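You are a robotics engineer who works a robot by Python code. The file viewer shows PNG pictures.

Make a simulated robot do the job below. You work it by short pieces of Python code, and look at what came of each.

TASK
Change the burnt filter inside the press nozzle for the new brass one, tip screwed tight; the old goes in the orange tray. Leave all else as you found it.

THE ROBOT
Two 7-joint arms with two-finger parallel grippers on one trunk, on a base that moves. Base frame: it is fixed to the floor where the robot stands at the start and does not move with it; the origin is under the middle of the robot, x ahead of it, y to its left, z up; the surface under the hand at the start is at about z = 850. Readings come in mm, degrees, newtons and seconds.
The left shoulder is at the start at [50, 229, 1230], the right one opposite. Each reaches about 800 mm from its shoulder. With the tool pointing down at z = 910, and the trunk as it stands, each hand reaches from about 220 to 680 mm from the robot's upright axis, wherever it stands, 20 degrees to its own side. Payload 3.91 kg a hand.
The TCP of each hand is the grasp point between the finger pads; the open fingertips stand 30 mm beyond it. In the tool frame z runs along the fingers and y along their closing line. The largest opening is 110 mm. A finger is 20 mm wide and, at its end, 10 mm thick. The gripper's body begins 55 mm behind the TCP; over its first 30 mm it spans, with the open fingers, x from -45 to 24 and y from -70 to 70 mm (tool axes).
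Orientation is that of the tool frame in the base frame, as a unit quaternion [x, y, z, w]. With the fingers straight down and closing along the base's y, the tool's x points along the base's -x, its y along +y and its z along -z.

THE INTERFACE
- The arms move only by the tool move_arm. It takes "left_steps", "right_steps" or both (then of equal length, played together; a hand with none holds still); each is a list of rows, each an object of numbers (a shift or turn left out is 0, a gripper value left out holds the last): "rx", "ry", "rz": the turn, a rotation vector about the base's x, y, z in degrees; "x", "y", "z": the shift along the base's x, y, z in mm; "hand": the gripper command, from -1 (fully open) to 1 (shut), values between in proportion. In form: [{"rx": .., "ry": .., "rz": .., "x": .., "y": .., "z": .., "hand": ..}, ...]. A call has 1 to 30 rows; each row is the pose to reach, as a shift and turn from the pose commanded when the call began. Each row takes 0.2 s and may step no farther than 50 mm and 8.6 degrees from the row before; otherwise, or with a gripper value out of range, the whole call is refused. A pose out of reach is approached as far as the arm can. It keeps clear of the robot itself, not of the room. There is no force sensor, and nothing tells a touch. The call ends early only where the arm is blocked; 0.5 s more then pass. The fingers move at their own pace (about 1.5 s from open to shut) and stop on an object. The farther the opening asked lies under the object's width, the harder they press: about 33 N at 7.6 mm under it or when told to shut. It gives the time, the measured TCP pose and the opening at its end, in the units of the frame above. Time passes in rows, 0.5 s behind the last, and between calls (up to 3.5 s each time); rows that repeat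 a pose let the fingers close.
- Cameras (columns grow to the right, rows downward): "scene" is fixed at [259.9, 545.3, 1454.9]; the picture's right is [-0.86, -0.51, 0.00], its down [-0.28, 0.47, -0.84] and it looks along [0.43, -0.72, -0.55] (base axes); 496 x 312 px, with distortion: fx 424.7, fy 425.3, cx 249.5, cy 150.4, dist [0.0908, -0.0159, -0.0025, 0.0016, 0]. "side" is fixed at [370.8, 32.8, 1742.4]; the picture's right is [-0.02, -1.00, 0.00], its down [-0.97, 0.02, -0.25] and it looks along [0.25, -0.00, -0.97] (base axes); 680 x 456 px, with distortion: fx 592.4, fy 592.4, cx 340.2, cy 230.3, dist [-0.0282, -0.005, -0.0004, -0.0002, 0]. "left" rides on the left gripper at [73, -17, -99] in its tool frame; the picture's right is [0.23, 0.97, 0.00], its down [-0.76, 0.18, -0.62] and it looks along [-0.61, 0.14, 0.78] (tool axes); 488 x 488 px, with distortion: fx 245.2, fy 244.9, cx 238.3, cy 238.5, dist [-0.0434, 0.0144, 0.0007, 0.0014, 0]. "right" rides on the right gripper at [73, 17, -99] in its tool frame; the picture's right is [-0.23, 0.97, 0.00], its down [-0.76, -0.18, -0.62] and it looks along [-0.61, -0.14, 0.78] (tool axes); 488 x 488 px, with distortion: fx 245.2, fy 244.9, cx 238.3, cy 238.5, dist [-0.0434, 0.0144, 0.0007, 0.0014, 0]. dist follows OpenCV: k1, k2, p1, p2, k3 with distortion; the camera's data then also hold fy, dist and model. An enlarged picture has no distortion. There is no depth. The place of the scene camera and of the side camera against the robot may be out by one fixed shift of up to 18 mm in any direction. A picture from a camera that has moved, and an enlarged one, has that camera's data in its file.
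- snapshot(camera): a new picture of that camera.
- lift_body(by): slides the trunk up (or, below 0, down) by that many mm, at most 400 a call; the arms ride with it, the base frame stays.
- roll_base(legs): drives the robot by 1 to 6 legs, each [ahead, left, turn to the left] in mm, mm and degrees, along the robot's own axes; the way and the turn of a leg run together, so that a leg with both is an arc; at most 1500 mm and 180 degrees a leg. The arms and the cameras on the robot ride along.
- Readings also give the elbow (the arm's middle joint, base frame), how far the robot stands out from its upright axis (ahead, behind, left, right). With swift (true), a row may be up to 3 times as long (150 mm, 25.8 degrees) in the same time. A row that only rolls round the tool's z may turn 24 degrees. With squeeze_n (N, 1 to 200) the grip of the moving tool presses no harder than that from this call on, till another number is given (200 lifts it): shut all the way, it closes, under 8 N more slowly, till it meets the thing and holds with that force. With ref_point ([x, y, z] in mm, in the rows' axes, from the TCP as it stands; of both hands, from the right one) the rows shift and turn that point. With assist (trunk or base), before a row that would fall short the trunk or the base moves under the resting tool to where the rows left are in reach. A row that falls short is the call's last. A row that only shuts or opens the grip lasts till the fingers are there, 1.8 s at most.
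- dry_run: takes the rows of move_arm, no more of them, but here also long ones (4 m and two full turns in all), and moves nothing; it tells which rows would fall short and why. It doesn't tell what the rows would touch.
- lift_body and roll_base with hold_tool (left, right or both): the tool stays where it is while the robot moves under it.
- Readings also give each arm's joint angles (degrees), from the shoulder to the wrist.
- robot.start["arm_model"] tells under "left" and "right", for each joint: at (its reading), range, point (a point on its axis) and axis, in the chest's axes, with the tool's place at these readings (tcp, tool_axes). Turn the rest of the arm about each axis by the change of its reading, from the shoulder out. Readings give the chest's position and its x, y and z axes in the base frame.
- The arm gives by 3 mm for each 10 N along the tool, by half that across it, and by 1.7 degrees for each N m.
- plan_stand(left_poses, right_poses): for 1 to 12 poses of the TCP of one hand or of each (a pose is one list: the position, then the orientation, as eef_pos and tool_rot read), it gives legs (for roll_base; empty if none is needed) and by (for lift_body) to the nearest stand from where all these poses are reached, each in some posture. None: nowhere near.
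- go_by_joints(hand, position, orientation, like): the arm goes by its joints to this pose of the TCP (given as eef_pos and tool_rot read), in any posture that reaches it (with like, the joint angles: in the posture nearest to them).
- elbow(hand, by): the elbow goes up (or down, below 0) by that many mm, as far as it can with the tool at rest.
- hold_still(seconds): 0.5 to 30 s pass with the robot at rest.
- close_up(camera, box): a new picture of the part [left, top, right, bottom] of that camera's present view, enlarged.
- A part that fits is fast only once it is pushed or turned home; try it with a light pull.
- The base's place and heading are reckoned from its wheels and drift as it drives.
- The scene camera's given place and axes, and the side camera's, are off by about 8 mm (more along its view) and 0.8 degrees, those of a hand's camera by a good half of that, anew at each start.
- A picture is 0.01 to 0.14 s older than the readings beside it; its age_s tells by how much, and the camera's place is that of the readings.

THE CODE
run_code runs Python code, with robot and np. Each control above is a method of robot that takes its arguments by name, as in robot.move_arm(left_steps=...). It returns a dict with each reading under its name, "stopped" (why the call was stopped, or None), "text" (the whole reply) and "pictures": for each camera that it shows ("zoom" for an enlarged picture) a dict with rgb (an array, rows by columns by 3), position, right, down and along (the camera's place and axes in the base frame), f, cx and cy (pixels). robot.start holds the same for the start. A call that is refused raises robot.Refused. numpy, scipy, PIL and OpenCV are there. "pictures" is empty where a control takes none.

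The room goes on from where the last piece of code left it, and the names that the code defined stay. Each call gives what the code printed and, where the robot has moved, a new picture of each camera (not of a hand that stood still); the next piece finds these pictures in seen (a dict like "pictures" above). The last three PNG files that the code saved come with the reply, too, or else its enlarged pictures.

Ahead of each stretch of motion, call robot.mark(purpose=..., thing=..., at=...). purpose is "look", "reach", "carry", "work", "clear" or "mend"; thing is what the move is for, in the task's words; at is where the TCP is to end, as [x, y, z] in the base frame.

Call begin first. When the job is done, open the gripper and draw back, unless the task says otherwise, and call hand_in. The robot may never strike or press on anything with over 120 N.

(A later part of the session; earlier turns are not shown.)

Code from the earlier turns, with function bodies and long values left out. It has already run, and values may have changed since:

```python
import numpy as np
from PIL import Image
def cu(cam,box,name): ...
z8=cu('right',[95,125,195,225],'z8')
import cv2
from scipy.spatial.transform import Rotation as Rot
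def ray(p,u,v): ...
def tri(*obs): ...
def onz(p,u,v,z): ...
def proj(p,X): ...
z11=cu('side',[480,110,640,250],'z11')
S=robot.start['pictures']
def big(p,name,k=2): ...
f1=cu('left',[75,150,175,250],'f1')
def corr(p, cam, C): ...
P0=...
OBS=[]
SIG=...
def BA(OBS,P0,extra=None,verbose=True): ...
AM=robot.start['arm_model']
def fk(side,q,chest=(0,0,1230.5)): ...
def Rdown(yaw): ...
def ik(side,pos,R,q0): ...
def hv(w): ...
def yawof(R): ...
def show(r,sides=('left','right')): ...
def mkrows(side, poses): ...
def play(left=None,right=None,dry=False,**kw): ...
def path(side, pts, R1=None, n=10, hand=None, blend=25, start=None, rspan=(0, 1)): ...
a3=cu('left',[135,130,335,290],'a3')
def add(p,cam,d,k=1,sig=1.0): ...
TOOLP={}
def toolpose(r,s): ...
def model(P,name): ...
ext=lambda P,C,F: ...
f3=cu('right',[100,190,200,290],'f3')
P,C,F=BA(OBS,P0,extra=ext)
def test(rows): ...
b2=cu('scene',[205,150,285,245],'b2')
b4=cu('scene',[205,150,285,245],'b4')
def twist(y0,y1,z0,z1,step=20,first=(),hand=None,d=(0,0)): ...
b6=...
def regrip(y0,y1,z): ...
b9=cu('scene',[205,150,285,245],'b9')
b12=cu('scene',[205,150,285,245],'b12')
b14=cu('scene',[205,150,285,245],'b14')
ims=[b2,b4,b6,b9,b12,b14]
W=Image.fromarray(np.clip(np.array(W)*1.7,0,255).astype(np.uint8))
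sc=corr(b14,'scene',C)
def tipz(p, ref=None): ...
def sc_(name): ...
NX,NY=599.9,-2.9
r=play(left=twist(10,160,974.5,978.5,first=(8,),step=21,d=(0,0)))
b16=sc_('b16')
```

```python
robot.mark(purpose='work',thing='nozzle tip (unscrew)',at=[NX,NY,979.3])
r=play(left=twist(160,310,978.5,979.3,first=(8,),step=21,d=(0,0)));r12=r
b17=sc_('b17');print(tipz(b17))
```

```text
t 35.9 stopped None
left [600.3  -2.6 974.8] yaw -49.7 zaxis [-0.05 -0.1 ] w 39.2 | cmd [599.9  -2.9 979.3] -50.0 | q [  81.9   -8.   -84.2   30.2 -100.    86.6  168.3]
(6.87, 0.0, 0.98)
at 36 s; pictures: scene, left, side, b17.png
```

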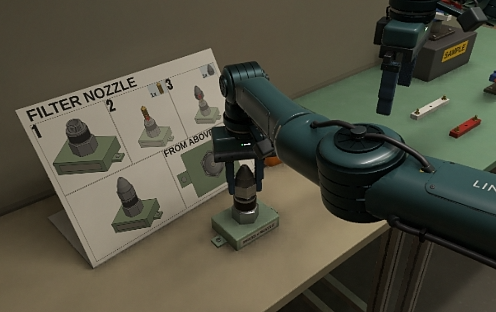

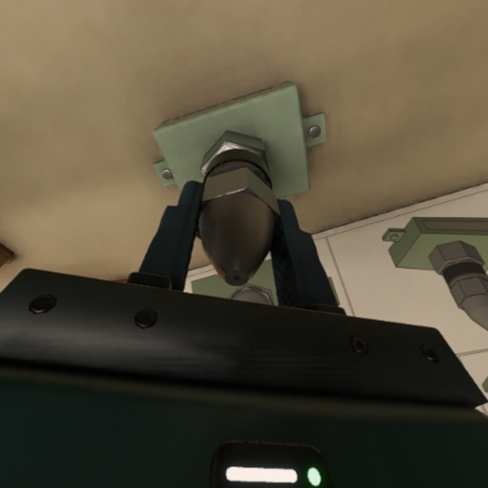

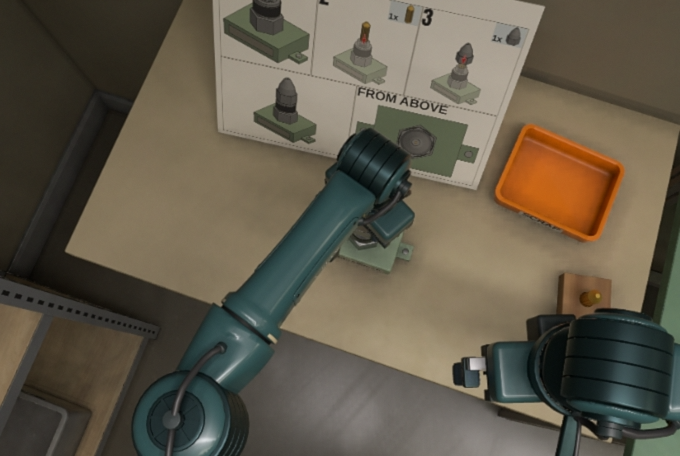

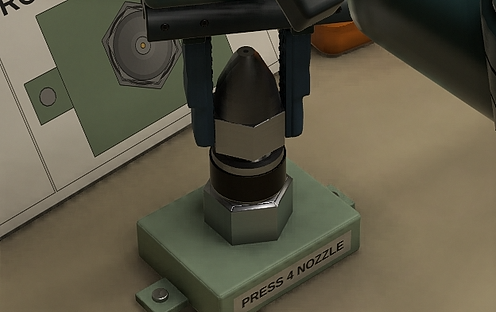

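```python
NX,NY=599.6,-2.6
robot.mark(purpose='work',thing='nozzle tip (new grip to unscrew further)',at=[NX,NY,975.5])
r=play(left=regrip(310,10,975.5));r13=r
b18=cu('left',[150,120,330,300],'b18')
NX,NY=599.9,-2.9
robot.mark(purpose='work',thing='nozzle tip (unscrew)',at=[NX,NY,980.2])
r=play(left=twist(10,160,976,980.2,first=(8,),step=21,d=(0,0)));r14=r
b19=sc_('b19');print(tipz(b19))
```

```text
t 40.6 stopped None
left [600.6  -3.  975. ] yaw 9.9 zaxis [ 0.12 -0.1 ] w 39.2 | cmd [599.6  -2.6 975.5] 10.0 | q [  83.6   -8.1  -90.    29.8  -93.9   84.8 -132.2]
b18 (488, 488, 3) {'position': array([ 531.2,  -31.8, 1073.2]), 'right': array([-0.39,  0.92, -0.  ]), 'down': array([0.72, 0.31, 0.62]), 'along': array([ 0.57,  0.24, -0.78]), 'f': 654.9, 'cx': 239.9, 'cy': 322.2, 'age_s': 0.044}
t 42.7 stopped None
left [599.4  -2.8 977.2] yaw 160.3 zaxis [0.13 0.09] w 39.2 | cmd [599.9  -2.9 980.2] 160.0 | q [ 83.5  -8.1 -89.4  29.8 -94.7  85.2  18.5]
(7.72, 0.0, 0.95)
at 43 s; pictures: scene, left, side, b18.png, b19.png
```

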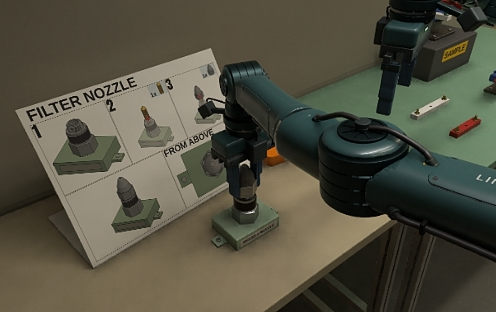

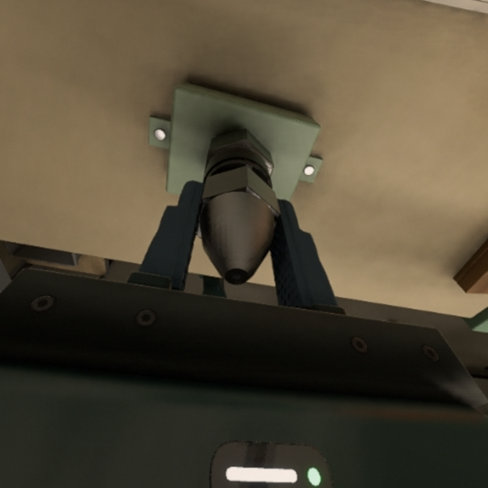

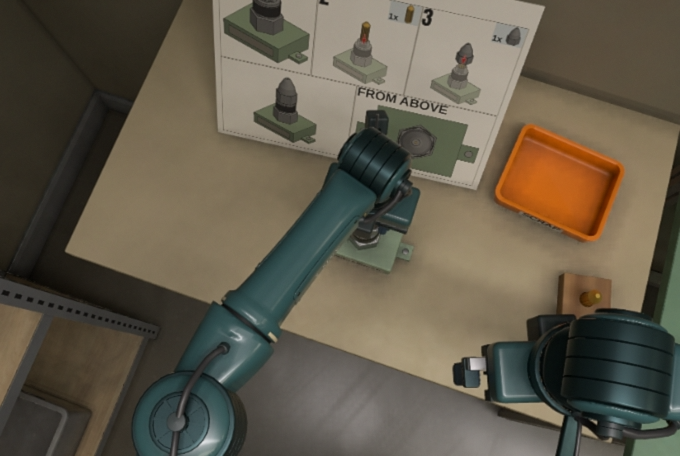

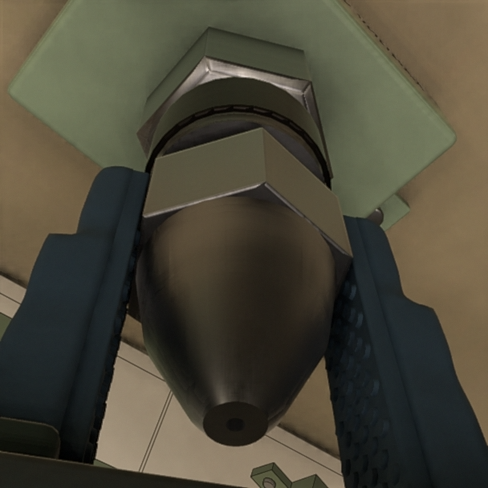

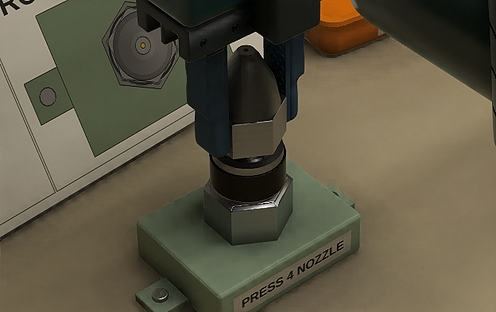

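```python
robot.mark(purpose='work',thing='nozzle tip (unscrew)',at=[NX,NY,981.2])
r=play(left=twist(160,310,980.2,981.2,first=(8,),step=21,d=(0,0)));r15=r
b20=sc_('b20');print(tipz(b20))
```

```text
t 44.7 stopped None
left [601.2  -2.4 981. ] yaw -50.1 zaxis [-0.1   0.05] w 39.2 | cmd [599.9  -2.9 981.2] -50.0 | q [  81.8   -8.7  -82.4   28.9 -101.5   87.3  167.2]
(12.48, -0.28, 0.96)
at 45 s; pictures: scene, left, side, b20.png
```

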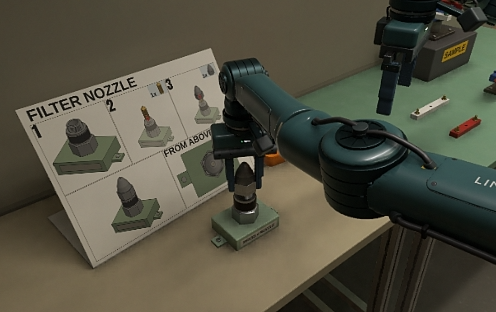

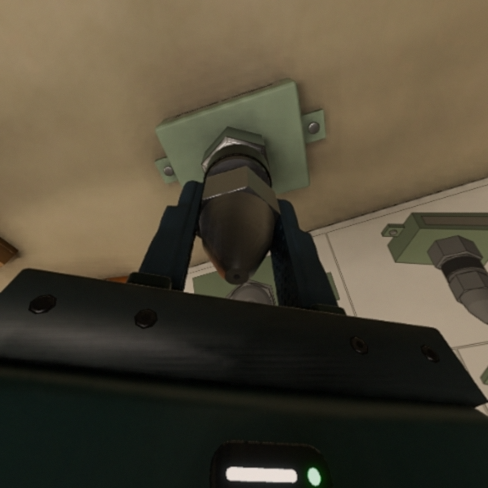

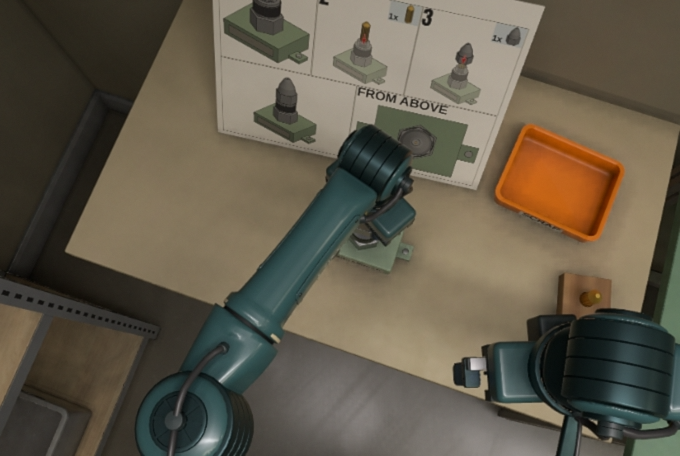

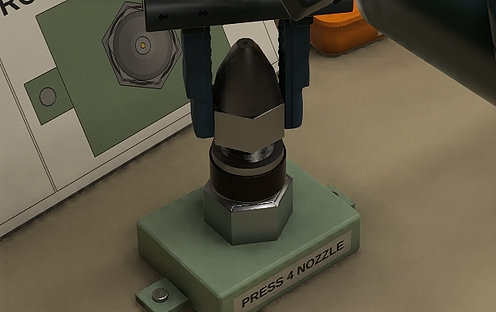

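```python
robot.mark(purpose='carry',thing='nozzle tip (lift off)',at=[NX,NY,1048])
r=play(left=path('left',[(NX-0.5,NY,1048)],Rdown(308),n=8));r16=r
c1=cu('scene',[215,160,275,235],'c1')
c2=cu('left',[170,60,310,200],'c2')
```

```text
t 46.7 stopped None
left [ 600.2   -3.1 1048.3] yaw -52.0 zaxis [-0.05 -0.1 ] w 39.2 | cmd [ 599.4   -2.9 1048. ] -52.0 | q [ 88.   -7.4 -80.5  31.9 -99.3  93.5 166.9]
c1 (312, 496, 3) {'position': array([ 259.9,  545.3, 1454.9]), 'right': array([-0.86, -0.51,  0.  ]), 'down': array([-0.28,  0.47, -0.84]), 'along': array([ 0.43, -0.72, -0.55]), 'f': 1771.0, 'cx': 266.7, 'cy': -40.1, 'age_s': 0.028}
c2 (488, 488, 3) {'position': array([ 542.7,   43.8, 1146.4]), 'right': array([ 0.63,  0.78, -0.  ]), 'down': array([ 0.61, -0.49,  0.62]), 'along': array([ 0.48, -0.39, -0.78]), 'f': 827.7, 'cx': 238.8, 'cy': 618.1, 'age_s': 0.025}
at 47 s; pictures: scene, left, side, c1.png, c2.png
```

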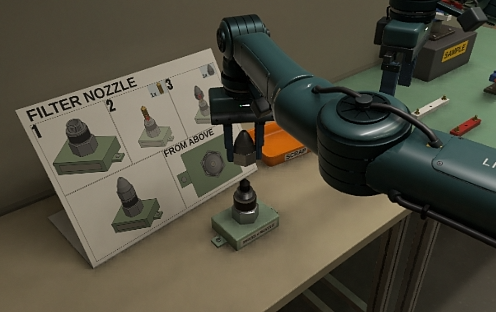

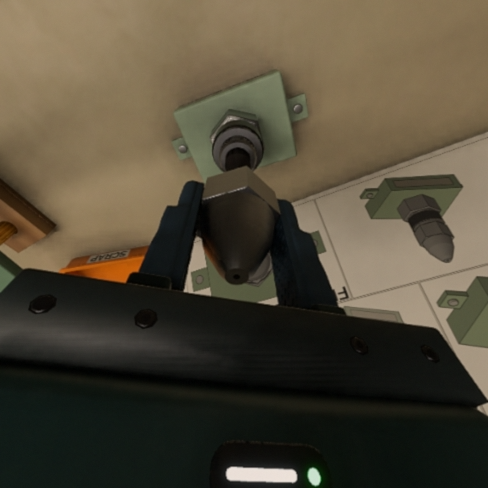

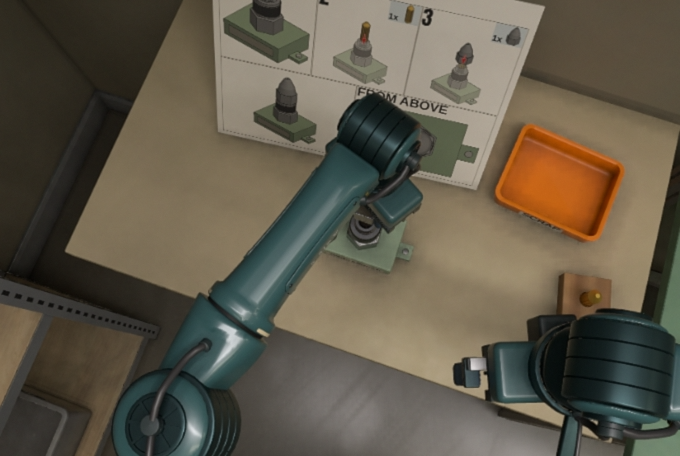

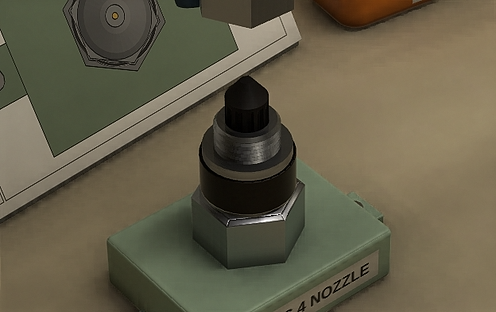

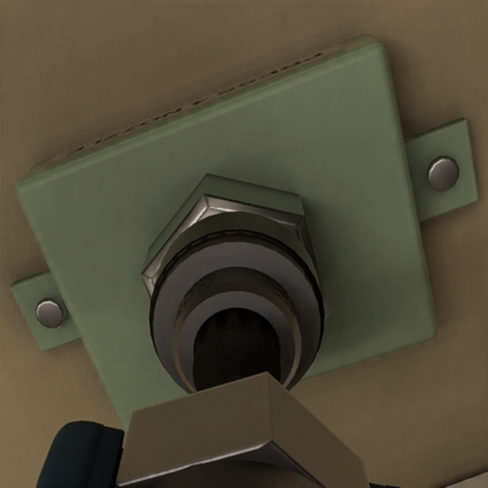

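```python
c3=cu('scene',[222,170,268,222],'c3')
def bright(p,name,k=2,g=0.55,crop=None):
    a=(255*(p['rgb']/255.)**g).astype(np.uint8);im=Image.fromarray(a)
    if crop: im=im.crop(crop)
    im.resize((im.width*k,im.height*k),Image.LANCZOS).save(name+'.png')
bright(c3,'c3b',3)
c4=cu('left',[196,100,280,184],'c4');bright(c4,'c4b',2)
import os
for n in('c3','c4'): os.remove(n+'.png')
sc=corr(c3,'scene',C)
for z in range(930,990,10): print(z,proj(sc,[599.9,-2.8,z])*3+1)
```

```text
c3 (312, 496, 3) {'position': array([ 259.9,  545.3, 1454.9]), 'right': array([-0.86, -0.51,  0.  ]), 'down': array([-0.28,  0.47, -0.84]), 'along': array([ 0.43, -0.72, -0.55]), 'f': 2552.8, 'cx': 275.0, 'cy': -117.9, 'age_s': 0.028}
c4 (488, 488, 3) {'position': array([ 542.7,   43.8, 1146.4]), 'right': array([ 0.63,  0.78, -0.  ]), 'down': array([ 0.61, -0.49,  0.62]), 'along': array([ 0.48, -0.39, -0.78]), 'f': 1389.7, 'cx': 246.6, 'cy': 798.0, 'age_s': 0.025}
930 [741.95 465.11]
940 [740.9  391.49]
950 [739.83 316.85]
960 [738.75 241.18]
970 [737.65 164.45]
980 [736.54  86.65]
at 47 s; pictures: c3b.png, c4b.png
```

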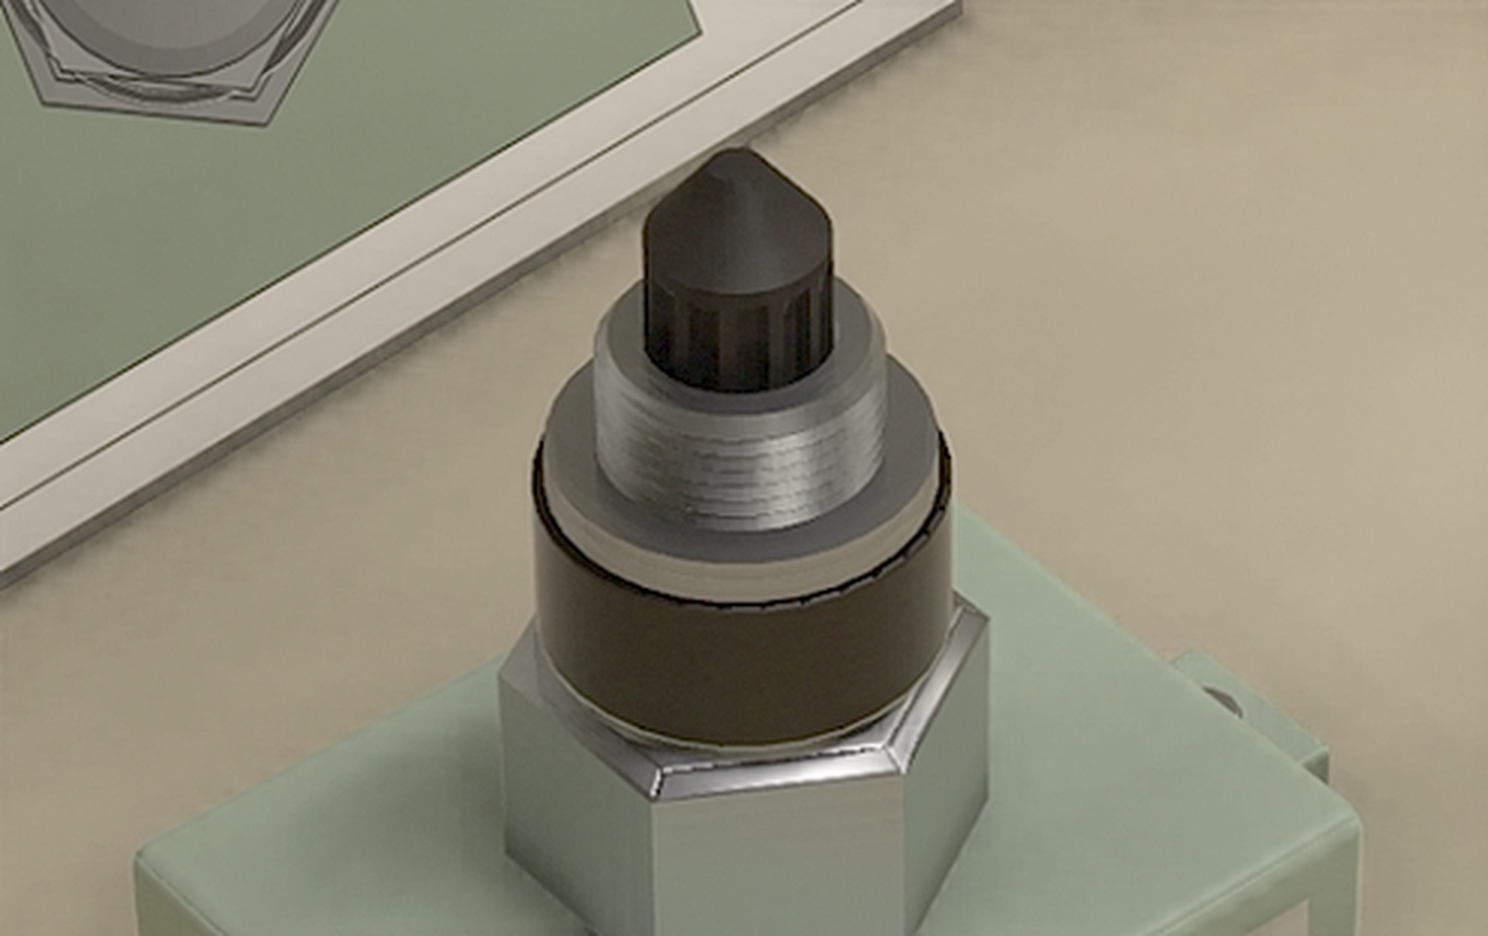

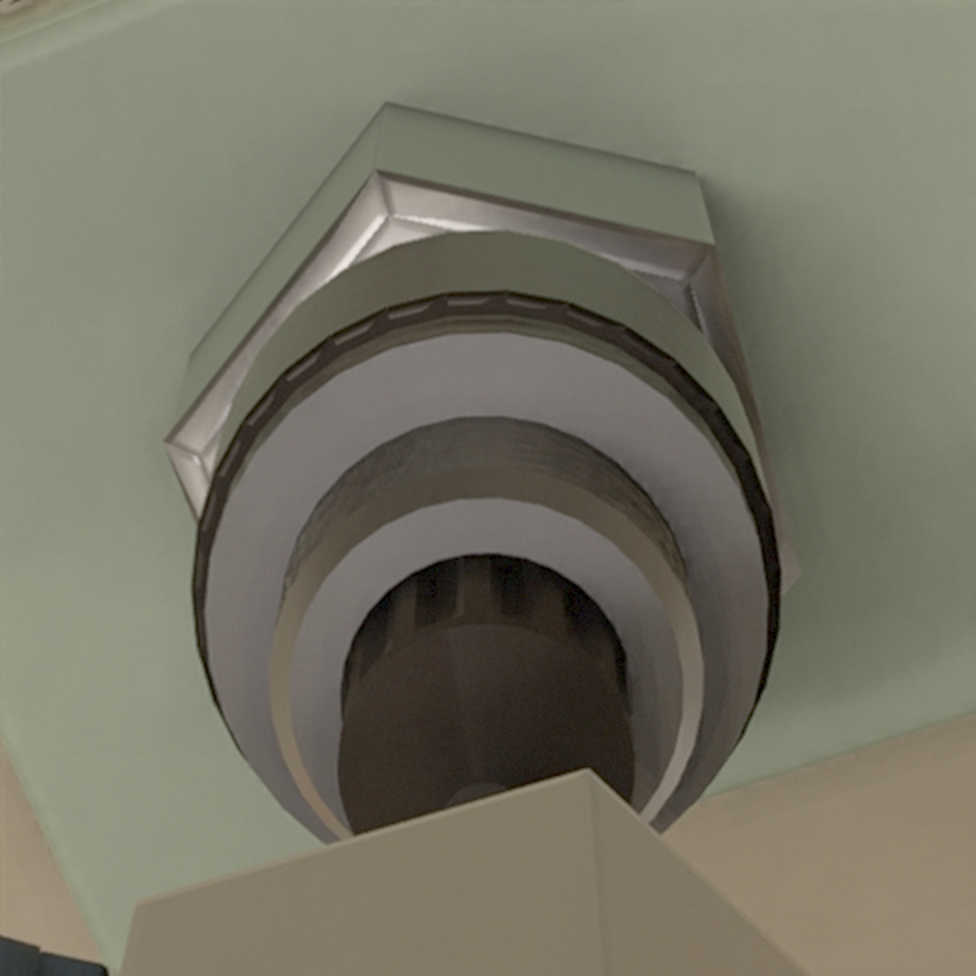

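```python
o=np.array(S['scene']['position']);dn=np.array([600,-3,960.])-o;dn/=np.linalg.norm(dn)
def clear(side,q):
    p,R,pts=fk(side,q);out=[]
    for a,b in((pts[1],pts[3]),(pts[3],pts[5]),(pts[5],p)):
        out.append(min(np.linalg.norm(np.cross(a+(b-a)*t-o,dn)) for t in np.linspace(0,1,30)))
    return np.round(out),pts[3]
q0=np.array(r16['left_joint angles']);print('now',clear('left',q0),r16['left_elbow'],r16['chest position'])
print('start',clear('left',np.array(AM['left']['at'])))
for pos in[(600,200,1048),(600,250,1000),(600,300,1000),(580,300,980),(600,330,1020),(600,350,1048),(560,330,980),(340,170,1060)]:
    q,e=ik('left',np.array(pos),Rdown(255),q0);print(pos,q,round(e,1),clear('left',q))
```

```text
now (array([124., 121.,  70.]), array([ 354.81,  169.5 , 1223.09])) [360.0, 167.8, 1226.3] [-0.5, -0.8, 1229.6]
start (array([93., 59., 99.]), array([ 290.6,  423.8, 1256.4]))
(600, 200, 1048) [ 86.32  25.63 -80.78  58.96 -96.81  94.81 107.79] 0.0 (array([ 73.,   9., 107.]), array([ 337.67,  345.27, 1215.16]))
(600, 250, 1000) [ 82.03  30.7  -82.16  58.5  -97.8   89.6  102.36] 0.0 (array([102.,  48., 133.]), array([ 324.38,  370.23, 1194.76]))
(600, 300, 1000) [ 81.91  34.95 -81.74  56.66 -97.52  89.36  96.28] 0.0 (array([114.,  69., 160.]), array([ 313.21,  390.34, 1195.93]))
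(580, 300, 980) [ 79.56  38.91 -82.54  64.19 -97.68  87.24  99.94] 0.0 (array([134.,  81., 143.]), array([ 299.95,  408.29, 1187.03]))
(600, 330, 1020) [ 83.72  37.18 -80.99  55.04 -97.09  91.38  92.38] 0.0 (array([114.,  72., 175.]), array([ 307.7 ,  400.62, 1205.2 ]))
(600, 350, 1048) [ 86.4   38.32 -80.28  53.32 -96.76  94.3   89.51] 0.0 (array([107.,  67., 186.]), array([ 305.16,  405.74, 1217.78]))
(560, 330, 980) [ 78.93  45.18 -82.47  69.76 -97.19  86.96  99.26] 0.0 (array([154.,  97., 143.]), array([ 278.75,  434.92, 1188.33]))
(340, 170, 1060) [ 82.9   50.8  -77.94 129.5  -89.32  97.9  153.28] 0.0 (array([157.,  99., 130.]), array([ 259.98,  456.88, 1208.47]))
at 47 s; pictures: none, as the robot has not moved
```

```python
pl=path('left',[(595,110,1048),(580,300,985)],Rdown(270),n=13,blend=80)
pr=path('right',[(599.5,-2.8,1062),(599.5,-2.8,1012)],Rdown(15),n=13,hand=hv(42),blend=50)
robot.dry_run(left_steps=mkrows('left',pl),right_steps=mkrows('right',pr))['text']
print(robot.dry_run(left_steps=mkrows('left',pl),right_steps=mkrows('right',pr))['text'])
print(min(np.linalg.norm(a[0]-b[0]) for a,b in zip(pl,pr)))
robot.mark(purpose='reach',thing='burnt filter',at=[599.5,-2.8,1012])
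r=play(left=pl,right=pr);r17=r
d1=cu('right',[170,70,330,230],'d1');bright(d1,'d1b',2,0.7)
d2=cu('scene',[210,150,285,235],'d2');bright(d2,'d2b',2,0.7)
os.remove('d1.png');os.remove('d2.png')
```

```text
every row is in reach
236.6586947648621
t 49.8 stopped None
left [578.5 299.8 983.6] yaw -90.0 zaxis [0.16 0.16] w 39.2 | cmd [580. 300. 985.] -90.0 | q [ 79.3  39.  -81.2  64.8 -98.6  88.2 115.3]
right [ 600.7   -2.2 1011.7] yaw 15.2 zaxis [-0.1  -0.13] w 41.7 | cmd [ 599.5   -2.8 1012. ] 15.0 | q [  86.4   -6.1  -88.1   32.9  -93.9   88.3 -156.1]
d1 (488, 488, 3) {'position': array([ 525.9,   -5. , 1110.2]), 'right': array([-0.03,  1.  , -0.  ]), 'down': array([0.78, 0.03, 0.62]), 'along': array([ 0.62,  0.02, -0.78]), 'f': 729.5, 'cx': 209.0, 'cy': 513.3, 'age_s': 0.02}
d2 (312, 496, 3) {'position': array([ 259.9,  545.3, 1454.9]), 'right': array([-0.86, -0.51,  0.  ]), 'down': array([-0.28,  0.47, -0.84]), 'along': array([ 0.43, -0.72, -0.55]), 'f': 1561.8, 'cx': 255.3, 'cy': 1.4, 'age_s': 0.018}
at 50 s; pictures: scene, right, left, side, d1b.png, d2b.png
```

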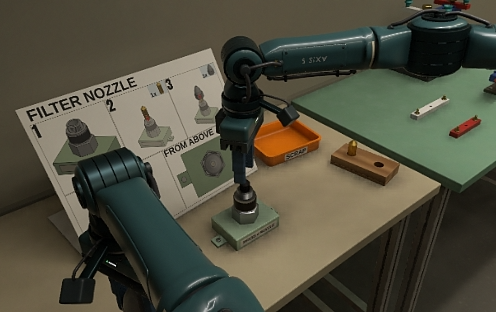

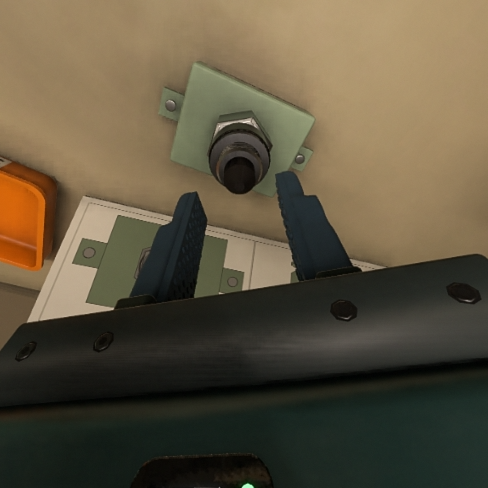

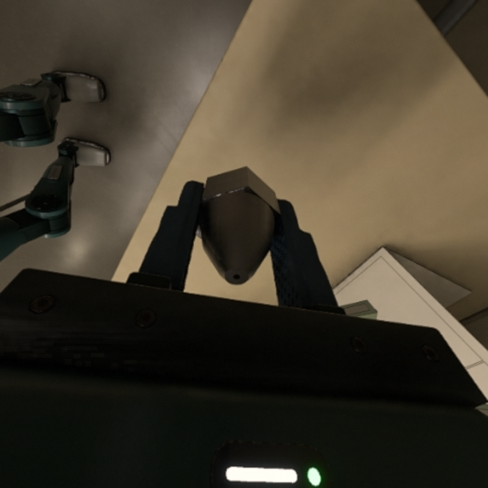

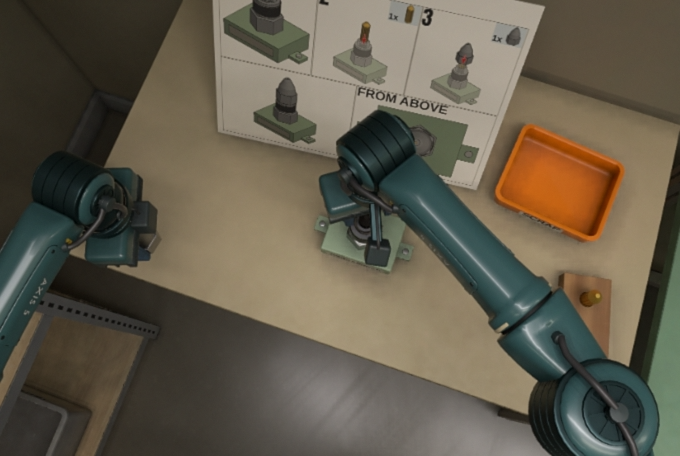

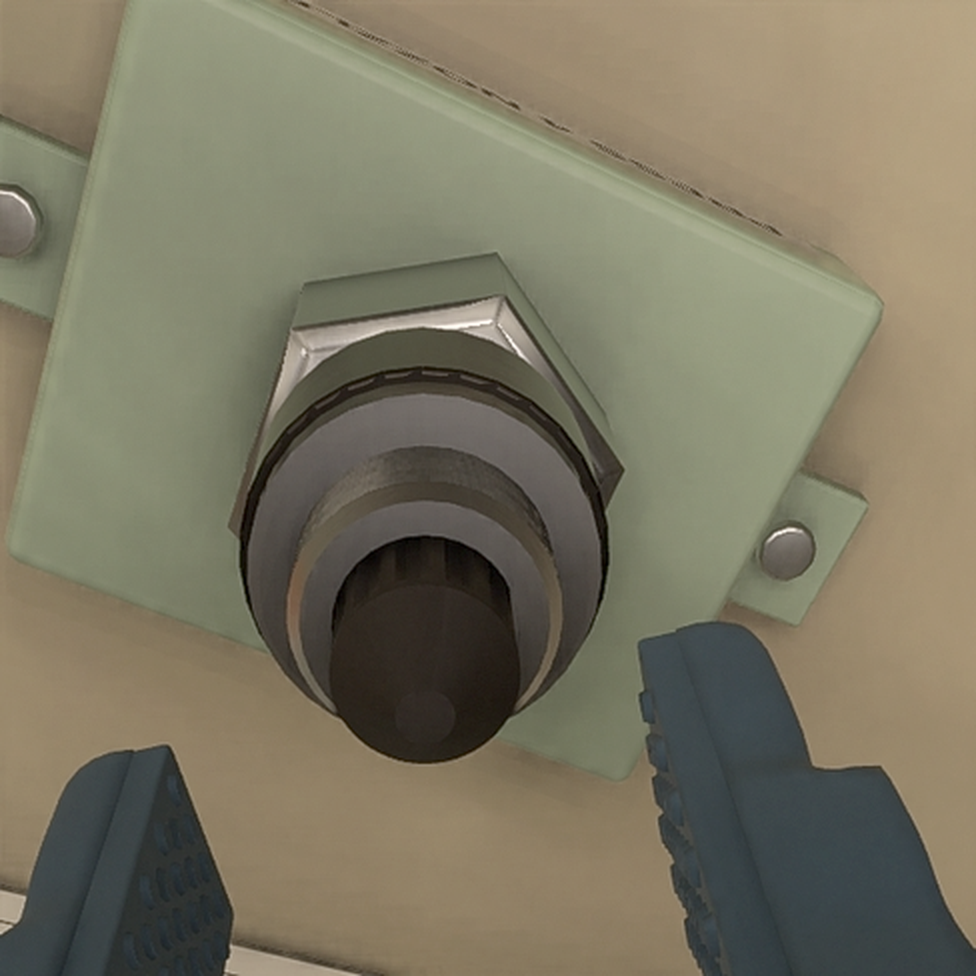

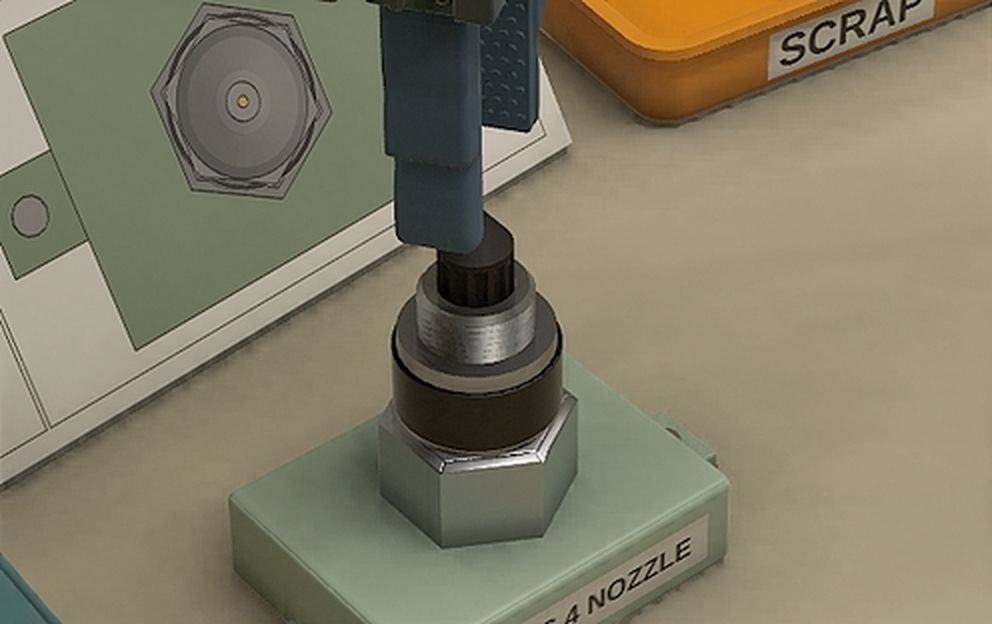

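```python
d3=cu('scene',[325,130,405,190],'d3');bright(d3,'d3b',2,0.7)
d4=cu('scene',[245,110,335,175],'d4');bright(d4,'d4b',2,0.7)
d5=cu('side',[535,260,648,336],'d5')
add(d1,'right',{'sL':(788,550),'tNL':(867,499),'tFL':(797,626),'bNL':(881,305),'bFR':(9,555),'bFL':(624,779),'l3':(497,253),'l4':(303,284),'l2':(607,415),'ftop':(425,718),'T_R1_1_-1':(168,744),'T_R1_-1_-1':(234,917),'T_R1_1_1':(637,640)},k=2,sig=1.2)
add(d2,'scene',{'T_R1_1_-1':(530,132)},k=2,sig=0.8)
add(c3,'scene',{'ftop':(737,163)},k=3,sig=0.8)
TOOLP['R1']=toolpose(r17,'right')
_model1=model
def model(P,name):
    if name=='ftop': return np.array([P['cx'],P['cy'],P['zft']])
    return _model1(P,name)
P0['zft']=970
SIG['right']=[3,3,6,.4,.4,.4]
P,C,F=BA(OBS,P0,extra=ext)
```

```text
d3 (312, 496, 3) {'position': array([ 259.9,  545.3, 1454.9]), 'right': array([-0.86, -0.51,  0.  ]), 'down': array([-0.28,  0.47, -0.84]), 'along': array([ 0.43, -0.72, -0.55]), 'f': 2216.2, 'cx': -348.7, 'cy': 105.6, 'age_s': 0.018}
d4 (312, 496, 3) {'position': array([ 259.9,  545.3, 1454.9]), 'right': array([-0.86, -0.51,  0.  ]), 'down': array([-0.28,  0.47, -0.84]), 'along': array([ 0.43, -0.72, -0.55]), 'f': 2039.7, 'cx': 54.3, 'cy': 193.3, 'age_s': 0.018}
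d5 (455, 680, 3) {'position': array([ 370.8,   32.8, 1742.4]), 'right': array([-0.02, -1.  ,  0.  ]), 'down': array([-0.97,  0.02, -0.25]), 'along': array([ 0.25, -0.  , -0.97]), 'f': 3492.0, 'cx': -1152.3, 'cy': -175.1, 'age_s': 0.017}
{'cx': (np.float64(599.4), np.float64(0.3)), 'cy': (np.float64(-2.1), np.float64(0.2)), 'yaw': (np.float64(-19.8), np.float64(0.1)), 'a': (np.float64(53.6), np.float64(0.2)), 'b': (np.float64(40.4), np.float64(0.2)), 'zb': (np.float64(879.1), np.float64(1.2)), 's': (np.float64(66.8), np.float64(0.2)), 'zs': (np.float64(857.8), np.float64(1.3)), 't': (np.float64(76.4), np.float64(0.2)), 'w': (np.float64(11.6), np.float64(0.1)), 'zt': (np.float64(854.7), np.float64(1.3)), 'ztip': (np.float64(994.8), np.float64(1.1)), 'R': (np.float64(22.6), np.float64(0.1)), 'zh': (np.float64(959.3), np.float64(1.1)), 'zh0': (np.float64(935.6), np.float64(1.1)), 'hy': (np.float64(-20.1), np.float64(0.2)), 'z0': (np.float64(850.9), np.float64(1.5)), 'R2': (np.float64(26.5), np.float64(0.2)), 'hy2': (np.float64(-20.3), np.float64(0.3)), 'zl': (np.float64(905.0), np.float64(50.0)), 'xf': (np.float64(9.6), np.float64(0.1)), 'dyf': (np.float64(0.6), np.float64(0.2)), 'zf': (np.float64(29.5), np.float64(1.0)), 'zft': (np.float64(970.9), np.float64(1.1))}
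side [ -0.29 -12.98  14.51   0.07  -0.27   0.17]
scene [-0.55 -4.03 14.16 -0.18 -0.06  0.3 ]
left [ 0.66 -2.9   4.3   0.06  0.29 -0.17]
right [-0.52  2.3  11.27  0.44  0.09  0.19]
F_blk1 [ 535.53 -295.42  874.76]
F_blk2 [ 397.86 -270.47  877.11]
F_blk3 [ 386.29 -338.73  876.72]
F_cL [777.99 226.54 852.82]
F_cR [ 673.99 -182.22  851.15]
F_hole2 [ 425.88 -311.19  876.23]
F_tR [ 294.13 -344.9   849.58]
rms 0.9701319697435515 [('left', 'T_L0_1_1', array([ 3. , -2.2])), ('left', 'T_L0_-1_1', array([ 2.5, -1.7])), ('right', 'T_R0_1_-1', array([-4.2,  1.8])), ('right', 'T_R0_-1_-1', array([-3.3,  0.5])), ('right', 'T_R0_1_1', array([-4.1,  2.1])), ('right', 'T_R0_-1_1', array([-3.9,  1.9]))]
at 50 s; pictures: d4.png, d4b.png, d5.png
```

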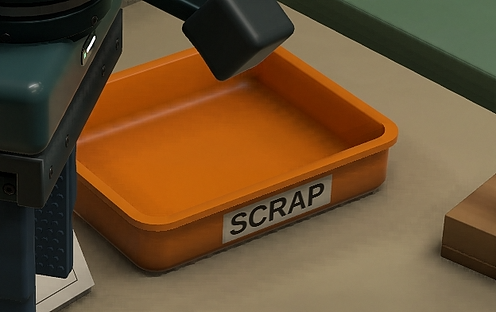

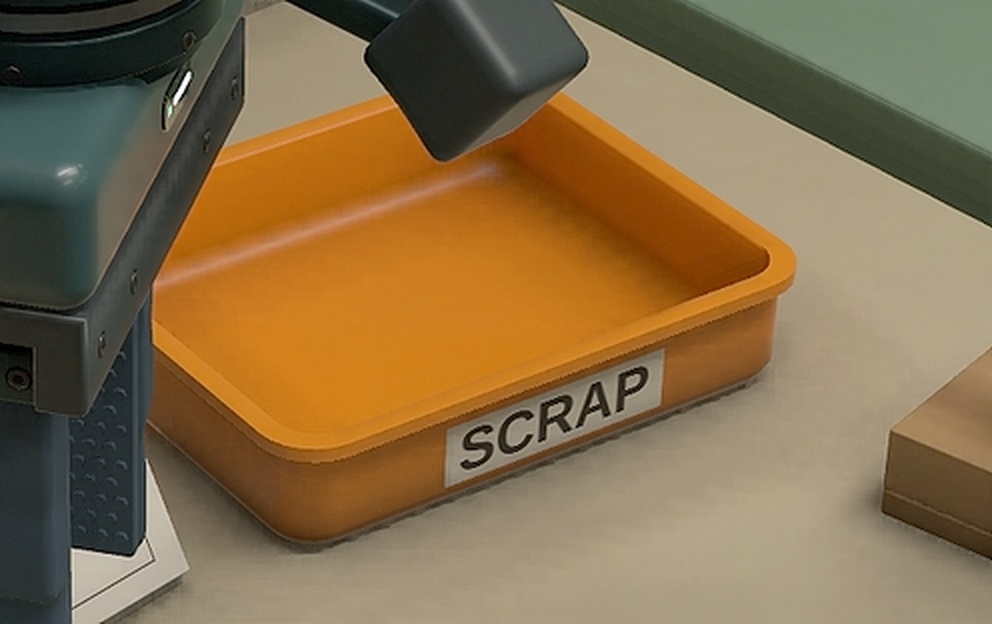

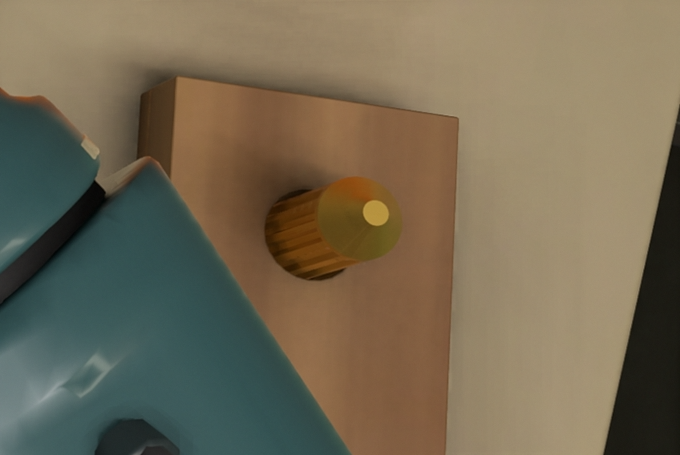

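```python
def mount(side):
    s=-1 if side=='left' else 1
    a=np.arctan2(17,73);cz=0.7816;sz=np.sqrt(1-cz*cz)
    along=np.array([-np.cos(a)*sz,-s*np.sin(a)*sz,cz]);right=np.array([-s*np.sin(a),np.cos(a),0]);down=np.cross(along,right)
    return np.array([73,17*s,-99.]),np.array([right,down,along]).T
def toolfromcam(p,side):
    t,M=mount(side);Rc=np.array([p['right'],p['down'],p['along']],float).T
    R=Rot.from_matrix(Rc@M.T);return np.array(p['position'],float)-R.apply(t),R
for key,p,side in(('L0',f1,'left'),('L1',a3,'left'),('R0',f3,'right'),('R1',d1,'right')):
    pp,R=toolfromcam(p,side);print(key,pp,TOOLP[key][0],np.degrees((R*TOOLP[key][1].inv()).as_rotvec()));TOOLP[key]=(pp,R,TOOLP[key][2])
bright(d3,'d3b',2,0.7)
```

```text
L0 [ 390.82  148.47 1136.69] [ 388.7  149.1 1137. ] [ 0.02  0.1  -0.09]
L1 [ 599.42   -2.39 1029.7 ] [ 599.    -1.9 1029.8] [-0.12  0.11  0.12]
R0 [ 390.48 -142.27 1157.02] [ 391.2 -143.3 1157. ] [-0.02 -0.01 -0.1 ]
R1 [ 600.78   -2.64 1011.18] [ 600.7   -2.2 1011.7] [ 0.04 -0.08 -0.15]
at 50 s; pictures: d3b.png
```

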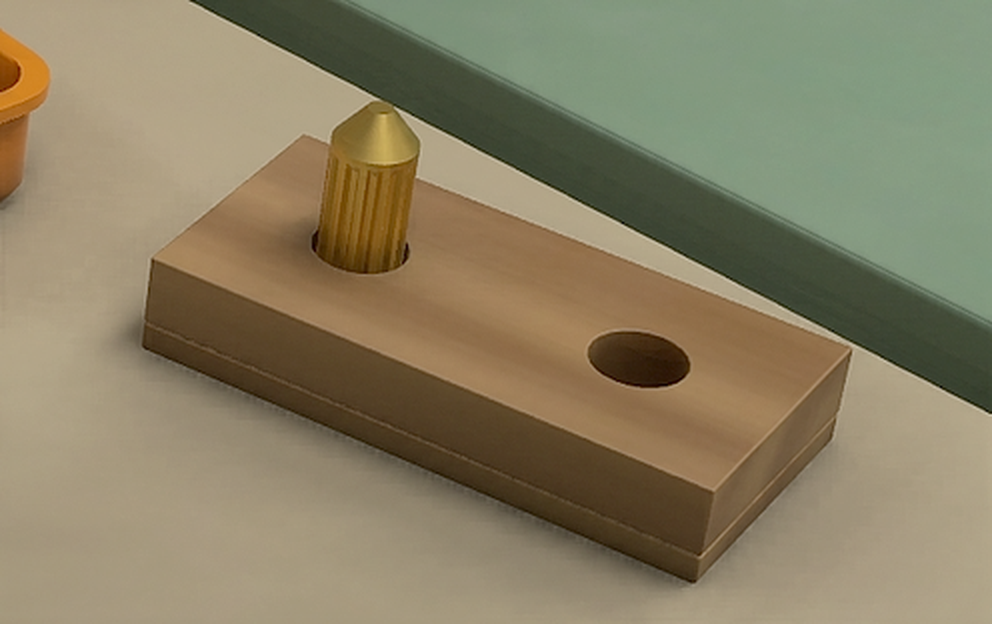

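```python
add(d3,'scene',{'F_blk1':(152,259),'F_blk2':(714,491),'F_blk3':(852,347),'F_blk4':(304,134),'F_hole2':(639,359),'F_hole1':(361,245),'F_new':(381,106)},k=2,sig=0.8)
add(d5,'side',{'F_blk1':(177,77),'F_blk4':(458,118),'F_new':(376,213),'F_hole1':(312,234)},sig=1.5)
add(z8,'right',{'F_hole1':(274,375)},sig=2.5)
P,C,F=BA(OBS,P0,extra=lambda P,C,F:ext(P,C,F)+[(P['cx']-599.9)/.4,(P['cy']+2.8)/.4])
sd=corr(z11,'side',C);s4=corr(d4,'scene',C)
print('tray rim',tri((sd,458,420),(s4,792/2,268/2)),tri((sd,131,283),(s4,300/2,450/2)))
print([onz(sd,u,v,882) for u,v in [(228,42),(556,180),(458,436),(122,286)]])
```

```text
{'cx': (np.float64(599.8), np.float64(0.2)), 'cy': (np.float64(-2.7), np.float64(0.1)), 'yaw': (np.float64(-19.7), np.float64(0.1)), 'a': (np.float64(53.8), np.float64(0.2)), 'b': (np.float64(40.5), np.float64(0.2)), 'zb': (np.float64(878.4), np.float64(1.1)), 's': (np.float64(67.1), np.float64(0.2)), 'zs': (np.float64(857.0), np.float64(1.2)), 't': (np.float64(76.7), np.float64(0.2)), 'w': (np.float64(11.6), np.float64(0.1)), 'zt': (np.float64(854.0), np.float64(1.2)), 'ztip': (np.float64(994.9), np.float64(1.1)), 'R': (np.float64(22.6), np.float64(0.1)), 'zh': (np.float64(959.2), np.float64(1.0)), 'zh0': (np.float64(935.3), np.float64(1.1)), 'hy': (np.float64(-20.0), np.float64(0.2)), 'z0': (np.float64(850.2), np.float64(1.4)), 'R2': (np.float64(26.6), np.float64(0.2)), 'hy2': (np.float64(-20.2), np.float64(0.3)), 'zl': (np.float64(905.0), np.float64(50.0)), 'xf': (np.float64(9.6), np.float64(0.1)), 'dyf': (np.float64(0.7), np.float64(0.2)), 'zf': (np.float64(29.6), np.float64(0.9)), 'zft': (np.float64(970.3), np.float64(1.1))}
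side [  0.42 -13.99  12.01   0.01  -0.28   0.11]
scene [ 0.51 -4.7  12.26 -0.21 -0.14  0.25]
left [-0.05 -1.84  4.64  0.25  0.34 -0.19]
right [-0.35  1.59 10.89  0.26 -0.04  0.1 ]
F_blk1 [ 535.88 -296.71  875.  ]
F_blk2 [ 398.11 -271.74  876.67]
F_blk3 [ 386.54 -339.93  876.95]
F_blk4 [ 524.16 -364.73  875.78]
F_cL [778.7  226.97 852.  ]
F_cR [ 674.92 -183.41  850.23]
F_hole1 [ 495.92 -325.08  876.13]
F_hole2 [ 426.43 -312.63  876.01]
F_new [ 495.88 -324.71  914.38]
F_tR [ 294.14 -346.34  849.23]
rms 0.7385219849503021 [('right', 'l2', array([-2.2, -0.6]))]
tray rim (array([ 584.58, -348.03,  880.3 ]), [0.0, 0.0]) (array([ 652.87, -202.49,  883.67]), [1.0, 1.0])
[array([ 773.06, -259.84,  882.  ]), array([ 699.69, -407.88,  882.  ]), array([ 576.66, -346.35,  882.  ]), array([ 651.02, -198.92,  882.  ])]
at 50 s; pictures: none, as the robot has not moved
```

```python
RX,RY=599.3,-2.9
robot.mark(purpose='reach',thing='burnt filter',at=[RX,RY,980.5])
ps=path('right',[(RX,RY,980.5)],Rdown(15),n=5,hand=hv(32))
ps.append((ps[-1][0],ps[-1][1],1.0))
r=play(right=ps);r18=r
e1=cu('right',[180,120,300,240],'e1');bright(e1,'e1b',2,0.6)
e2=cu('scene',[222,170,268,222],'e2');bright(e2,'e2b',2,0.6)
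os.remove('e1.png');os.remove('e2.png');print(toolfromcam(e1,'right')[0])
```

```text
t 51.7 stopped None
right [600.2  -3.3 980.8] yaw 15.2 zaxis [-0.21 -0.14] w 19.2 | cmd [599.3  -2.9 980.5] 15.0 | q [  83.6   -6.8  -89.1   31.6  -94.8   85.5 -156.6]
e1 (488, 488, 3) {'position': array([ 524. ,   -3.9, 1080.4]), 'right': array([-0.03,  1.  , -0.  ]), 'down': array([0.78, 0.03, 0.62]), 'along': array([ 0.62,  0.02, -0.78]), 'f': 982.6, 'cx': 237.6, 'cy': 481.7, 'age_s': 0.041}
e2 (312, 496, 3) {'position': array([ 259.9,  545.3, 1454.9]), 'right': array([-0.86, -0.51,  0.  ]), 'down': array([-0.28,  0.47, -0.84]), 'along': array([ 0.43, -0.72, -0.55]), 'f': 2552.8, 'cx': 275.0, 'cy': -117.9, 'age_s': 0.039}
[598.75  -1.48 981.28]
at 52 s; pictures: scene, right, side, e1b.png, e2b.png
```

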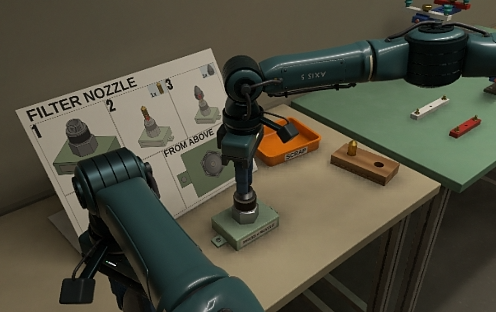

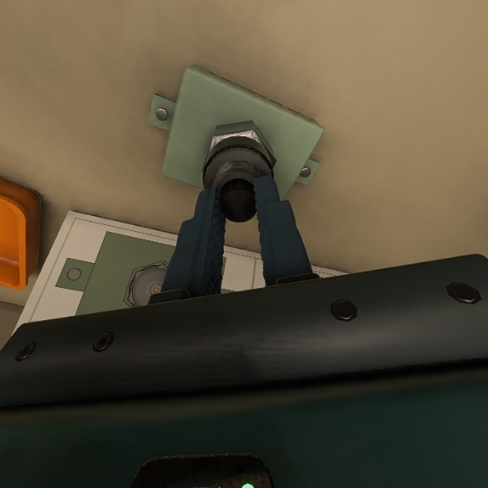

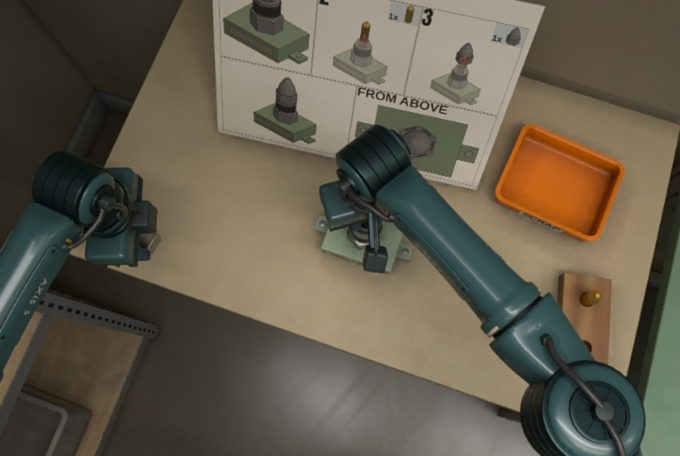

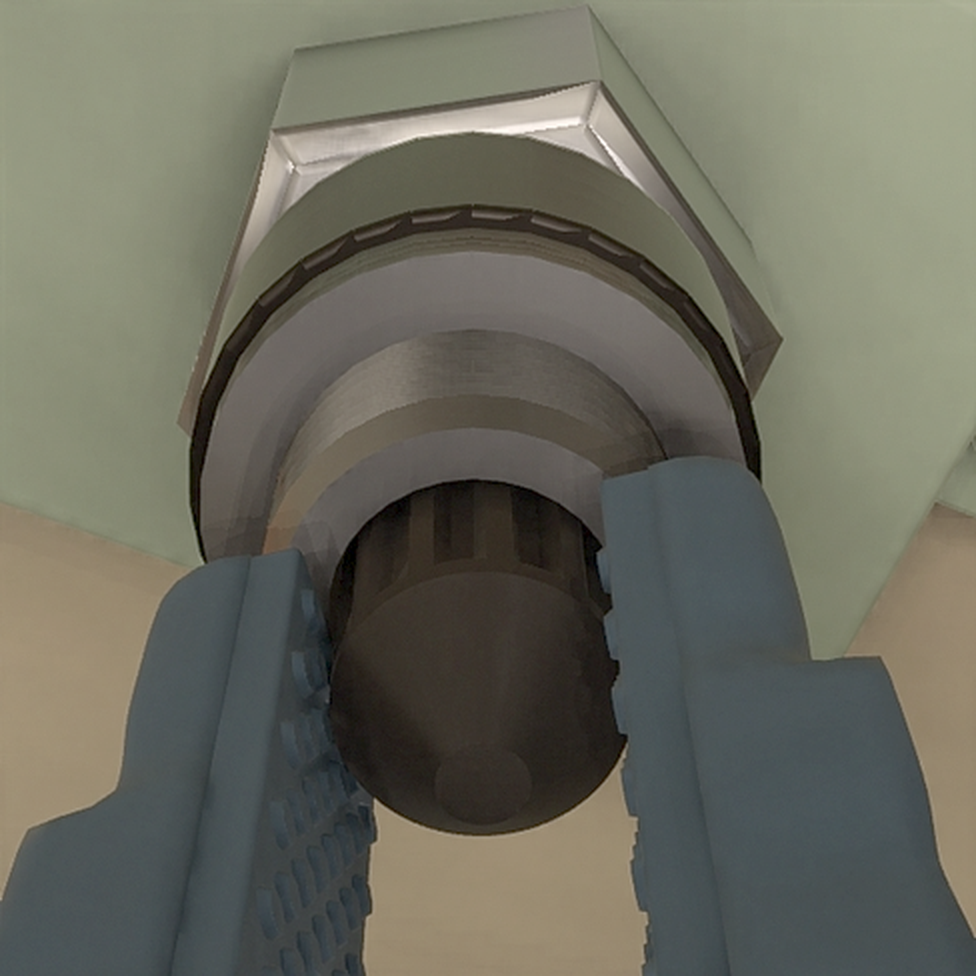

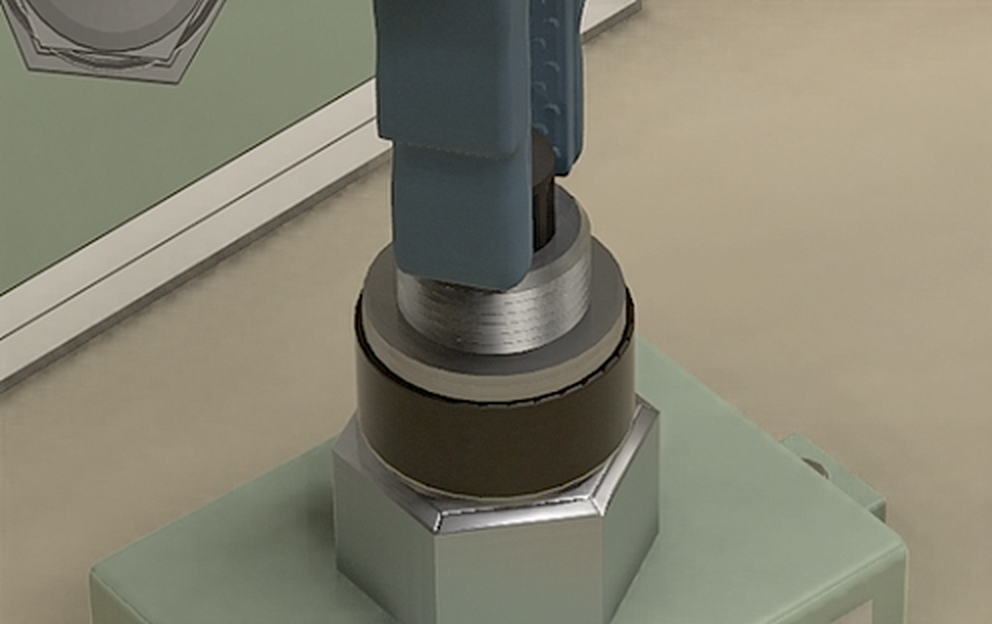

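```python
robot.mark(purpose='carry',thing='burnt filter (draw out)',at=[RX,RY,1034])
r=play(right=path('right',[(RX,RY,1034)],n=8));r19=r
e3=cu('right',[180,100,300,220],'e3');bright(e3,'e3b',2,0.6)
e4=cu('scene',[222,155,268,207],'e4');bright(e4,'e4b',2,0.6)
os.remove('e3.png');os.remove('e4.png');print(toolfromcam(e3,'right')[0])
```

```text
t 53.7 stopped None
right [ 600.8   -1.7 1035. ] yaw 15.2 zaxis [-0.21 -0.14] w 19.0 | cmd [ 599.3   -2.9 1034. ] 15.0 | q [  88.6   -5.6  -87.5   34.2  -93.    90.4 -155.3]
e3 (488, 488, 3) {'position': array([ 523.7,   -3.1, 1133.6]), 'right': array([-0.03,  1.  ,  0.  ]), 'down': array([0.78, 0.03, 0.62]), 'along': array([ 0.62,  0.02, -0.78]), 'f': 977.1, 'cx': 237.8, 'cy': 561.7, 'age_s': 0.046}
e4 (312, 496, 3) {'position': array([ 259.9,  545.3, 1454.9]), 'right': array([-0.86, -0.51,  0.  ]), 'down': array([-0.28,  0.47, -0.84]), 'along': array([ 0.43, -0.72, -0.55]), 'f': 2548.8, 'cx': 275.0, 'cy': -27.7, 'age_s': 0.044}
[ 598.36   -0.59 1034.41]
at 54 s; pictures: scene, right, side, e3b.png, e4b.png
```

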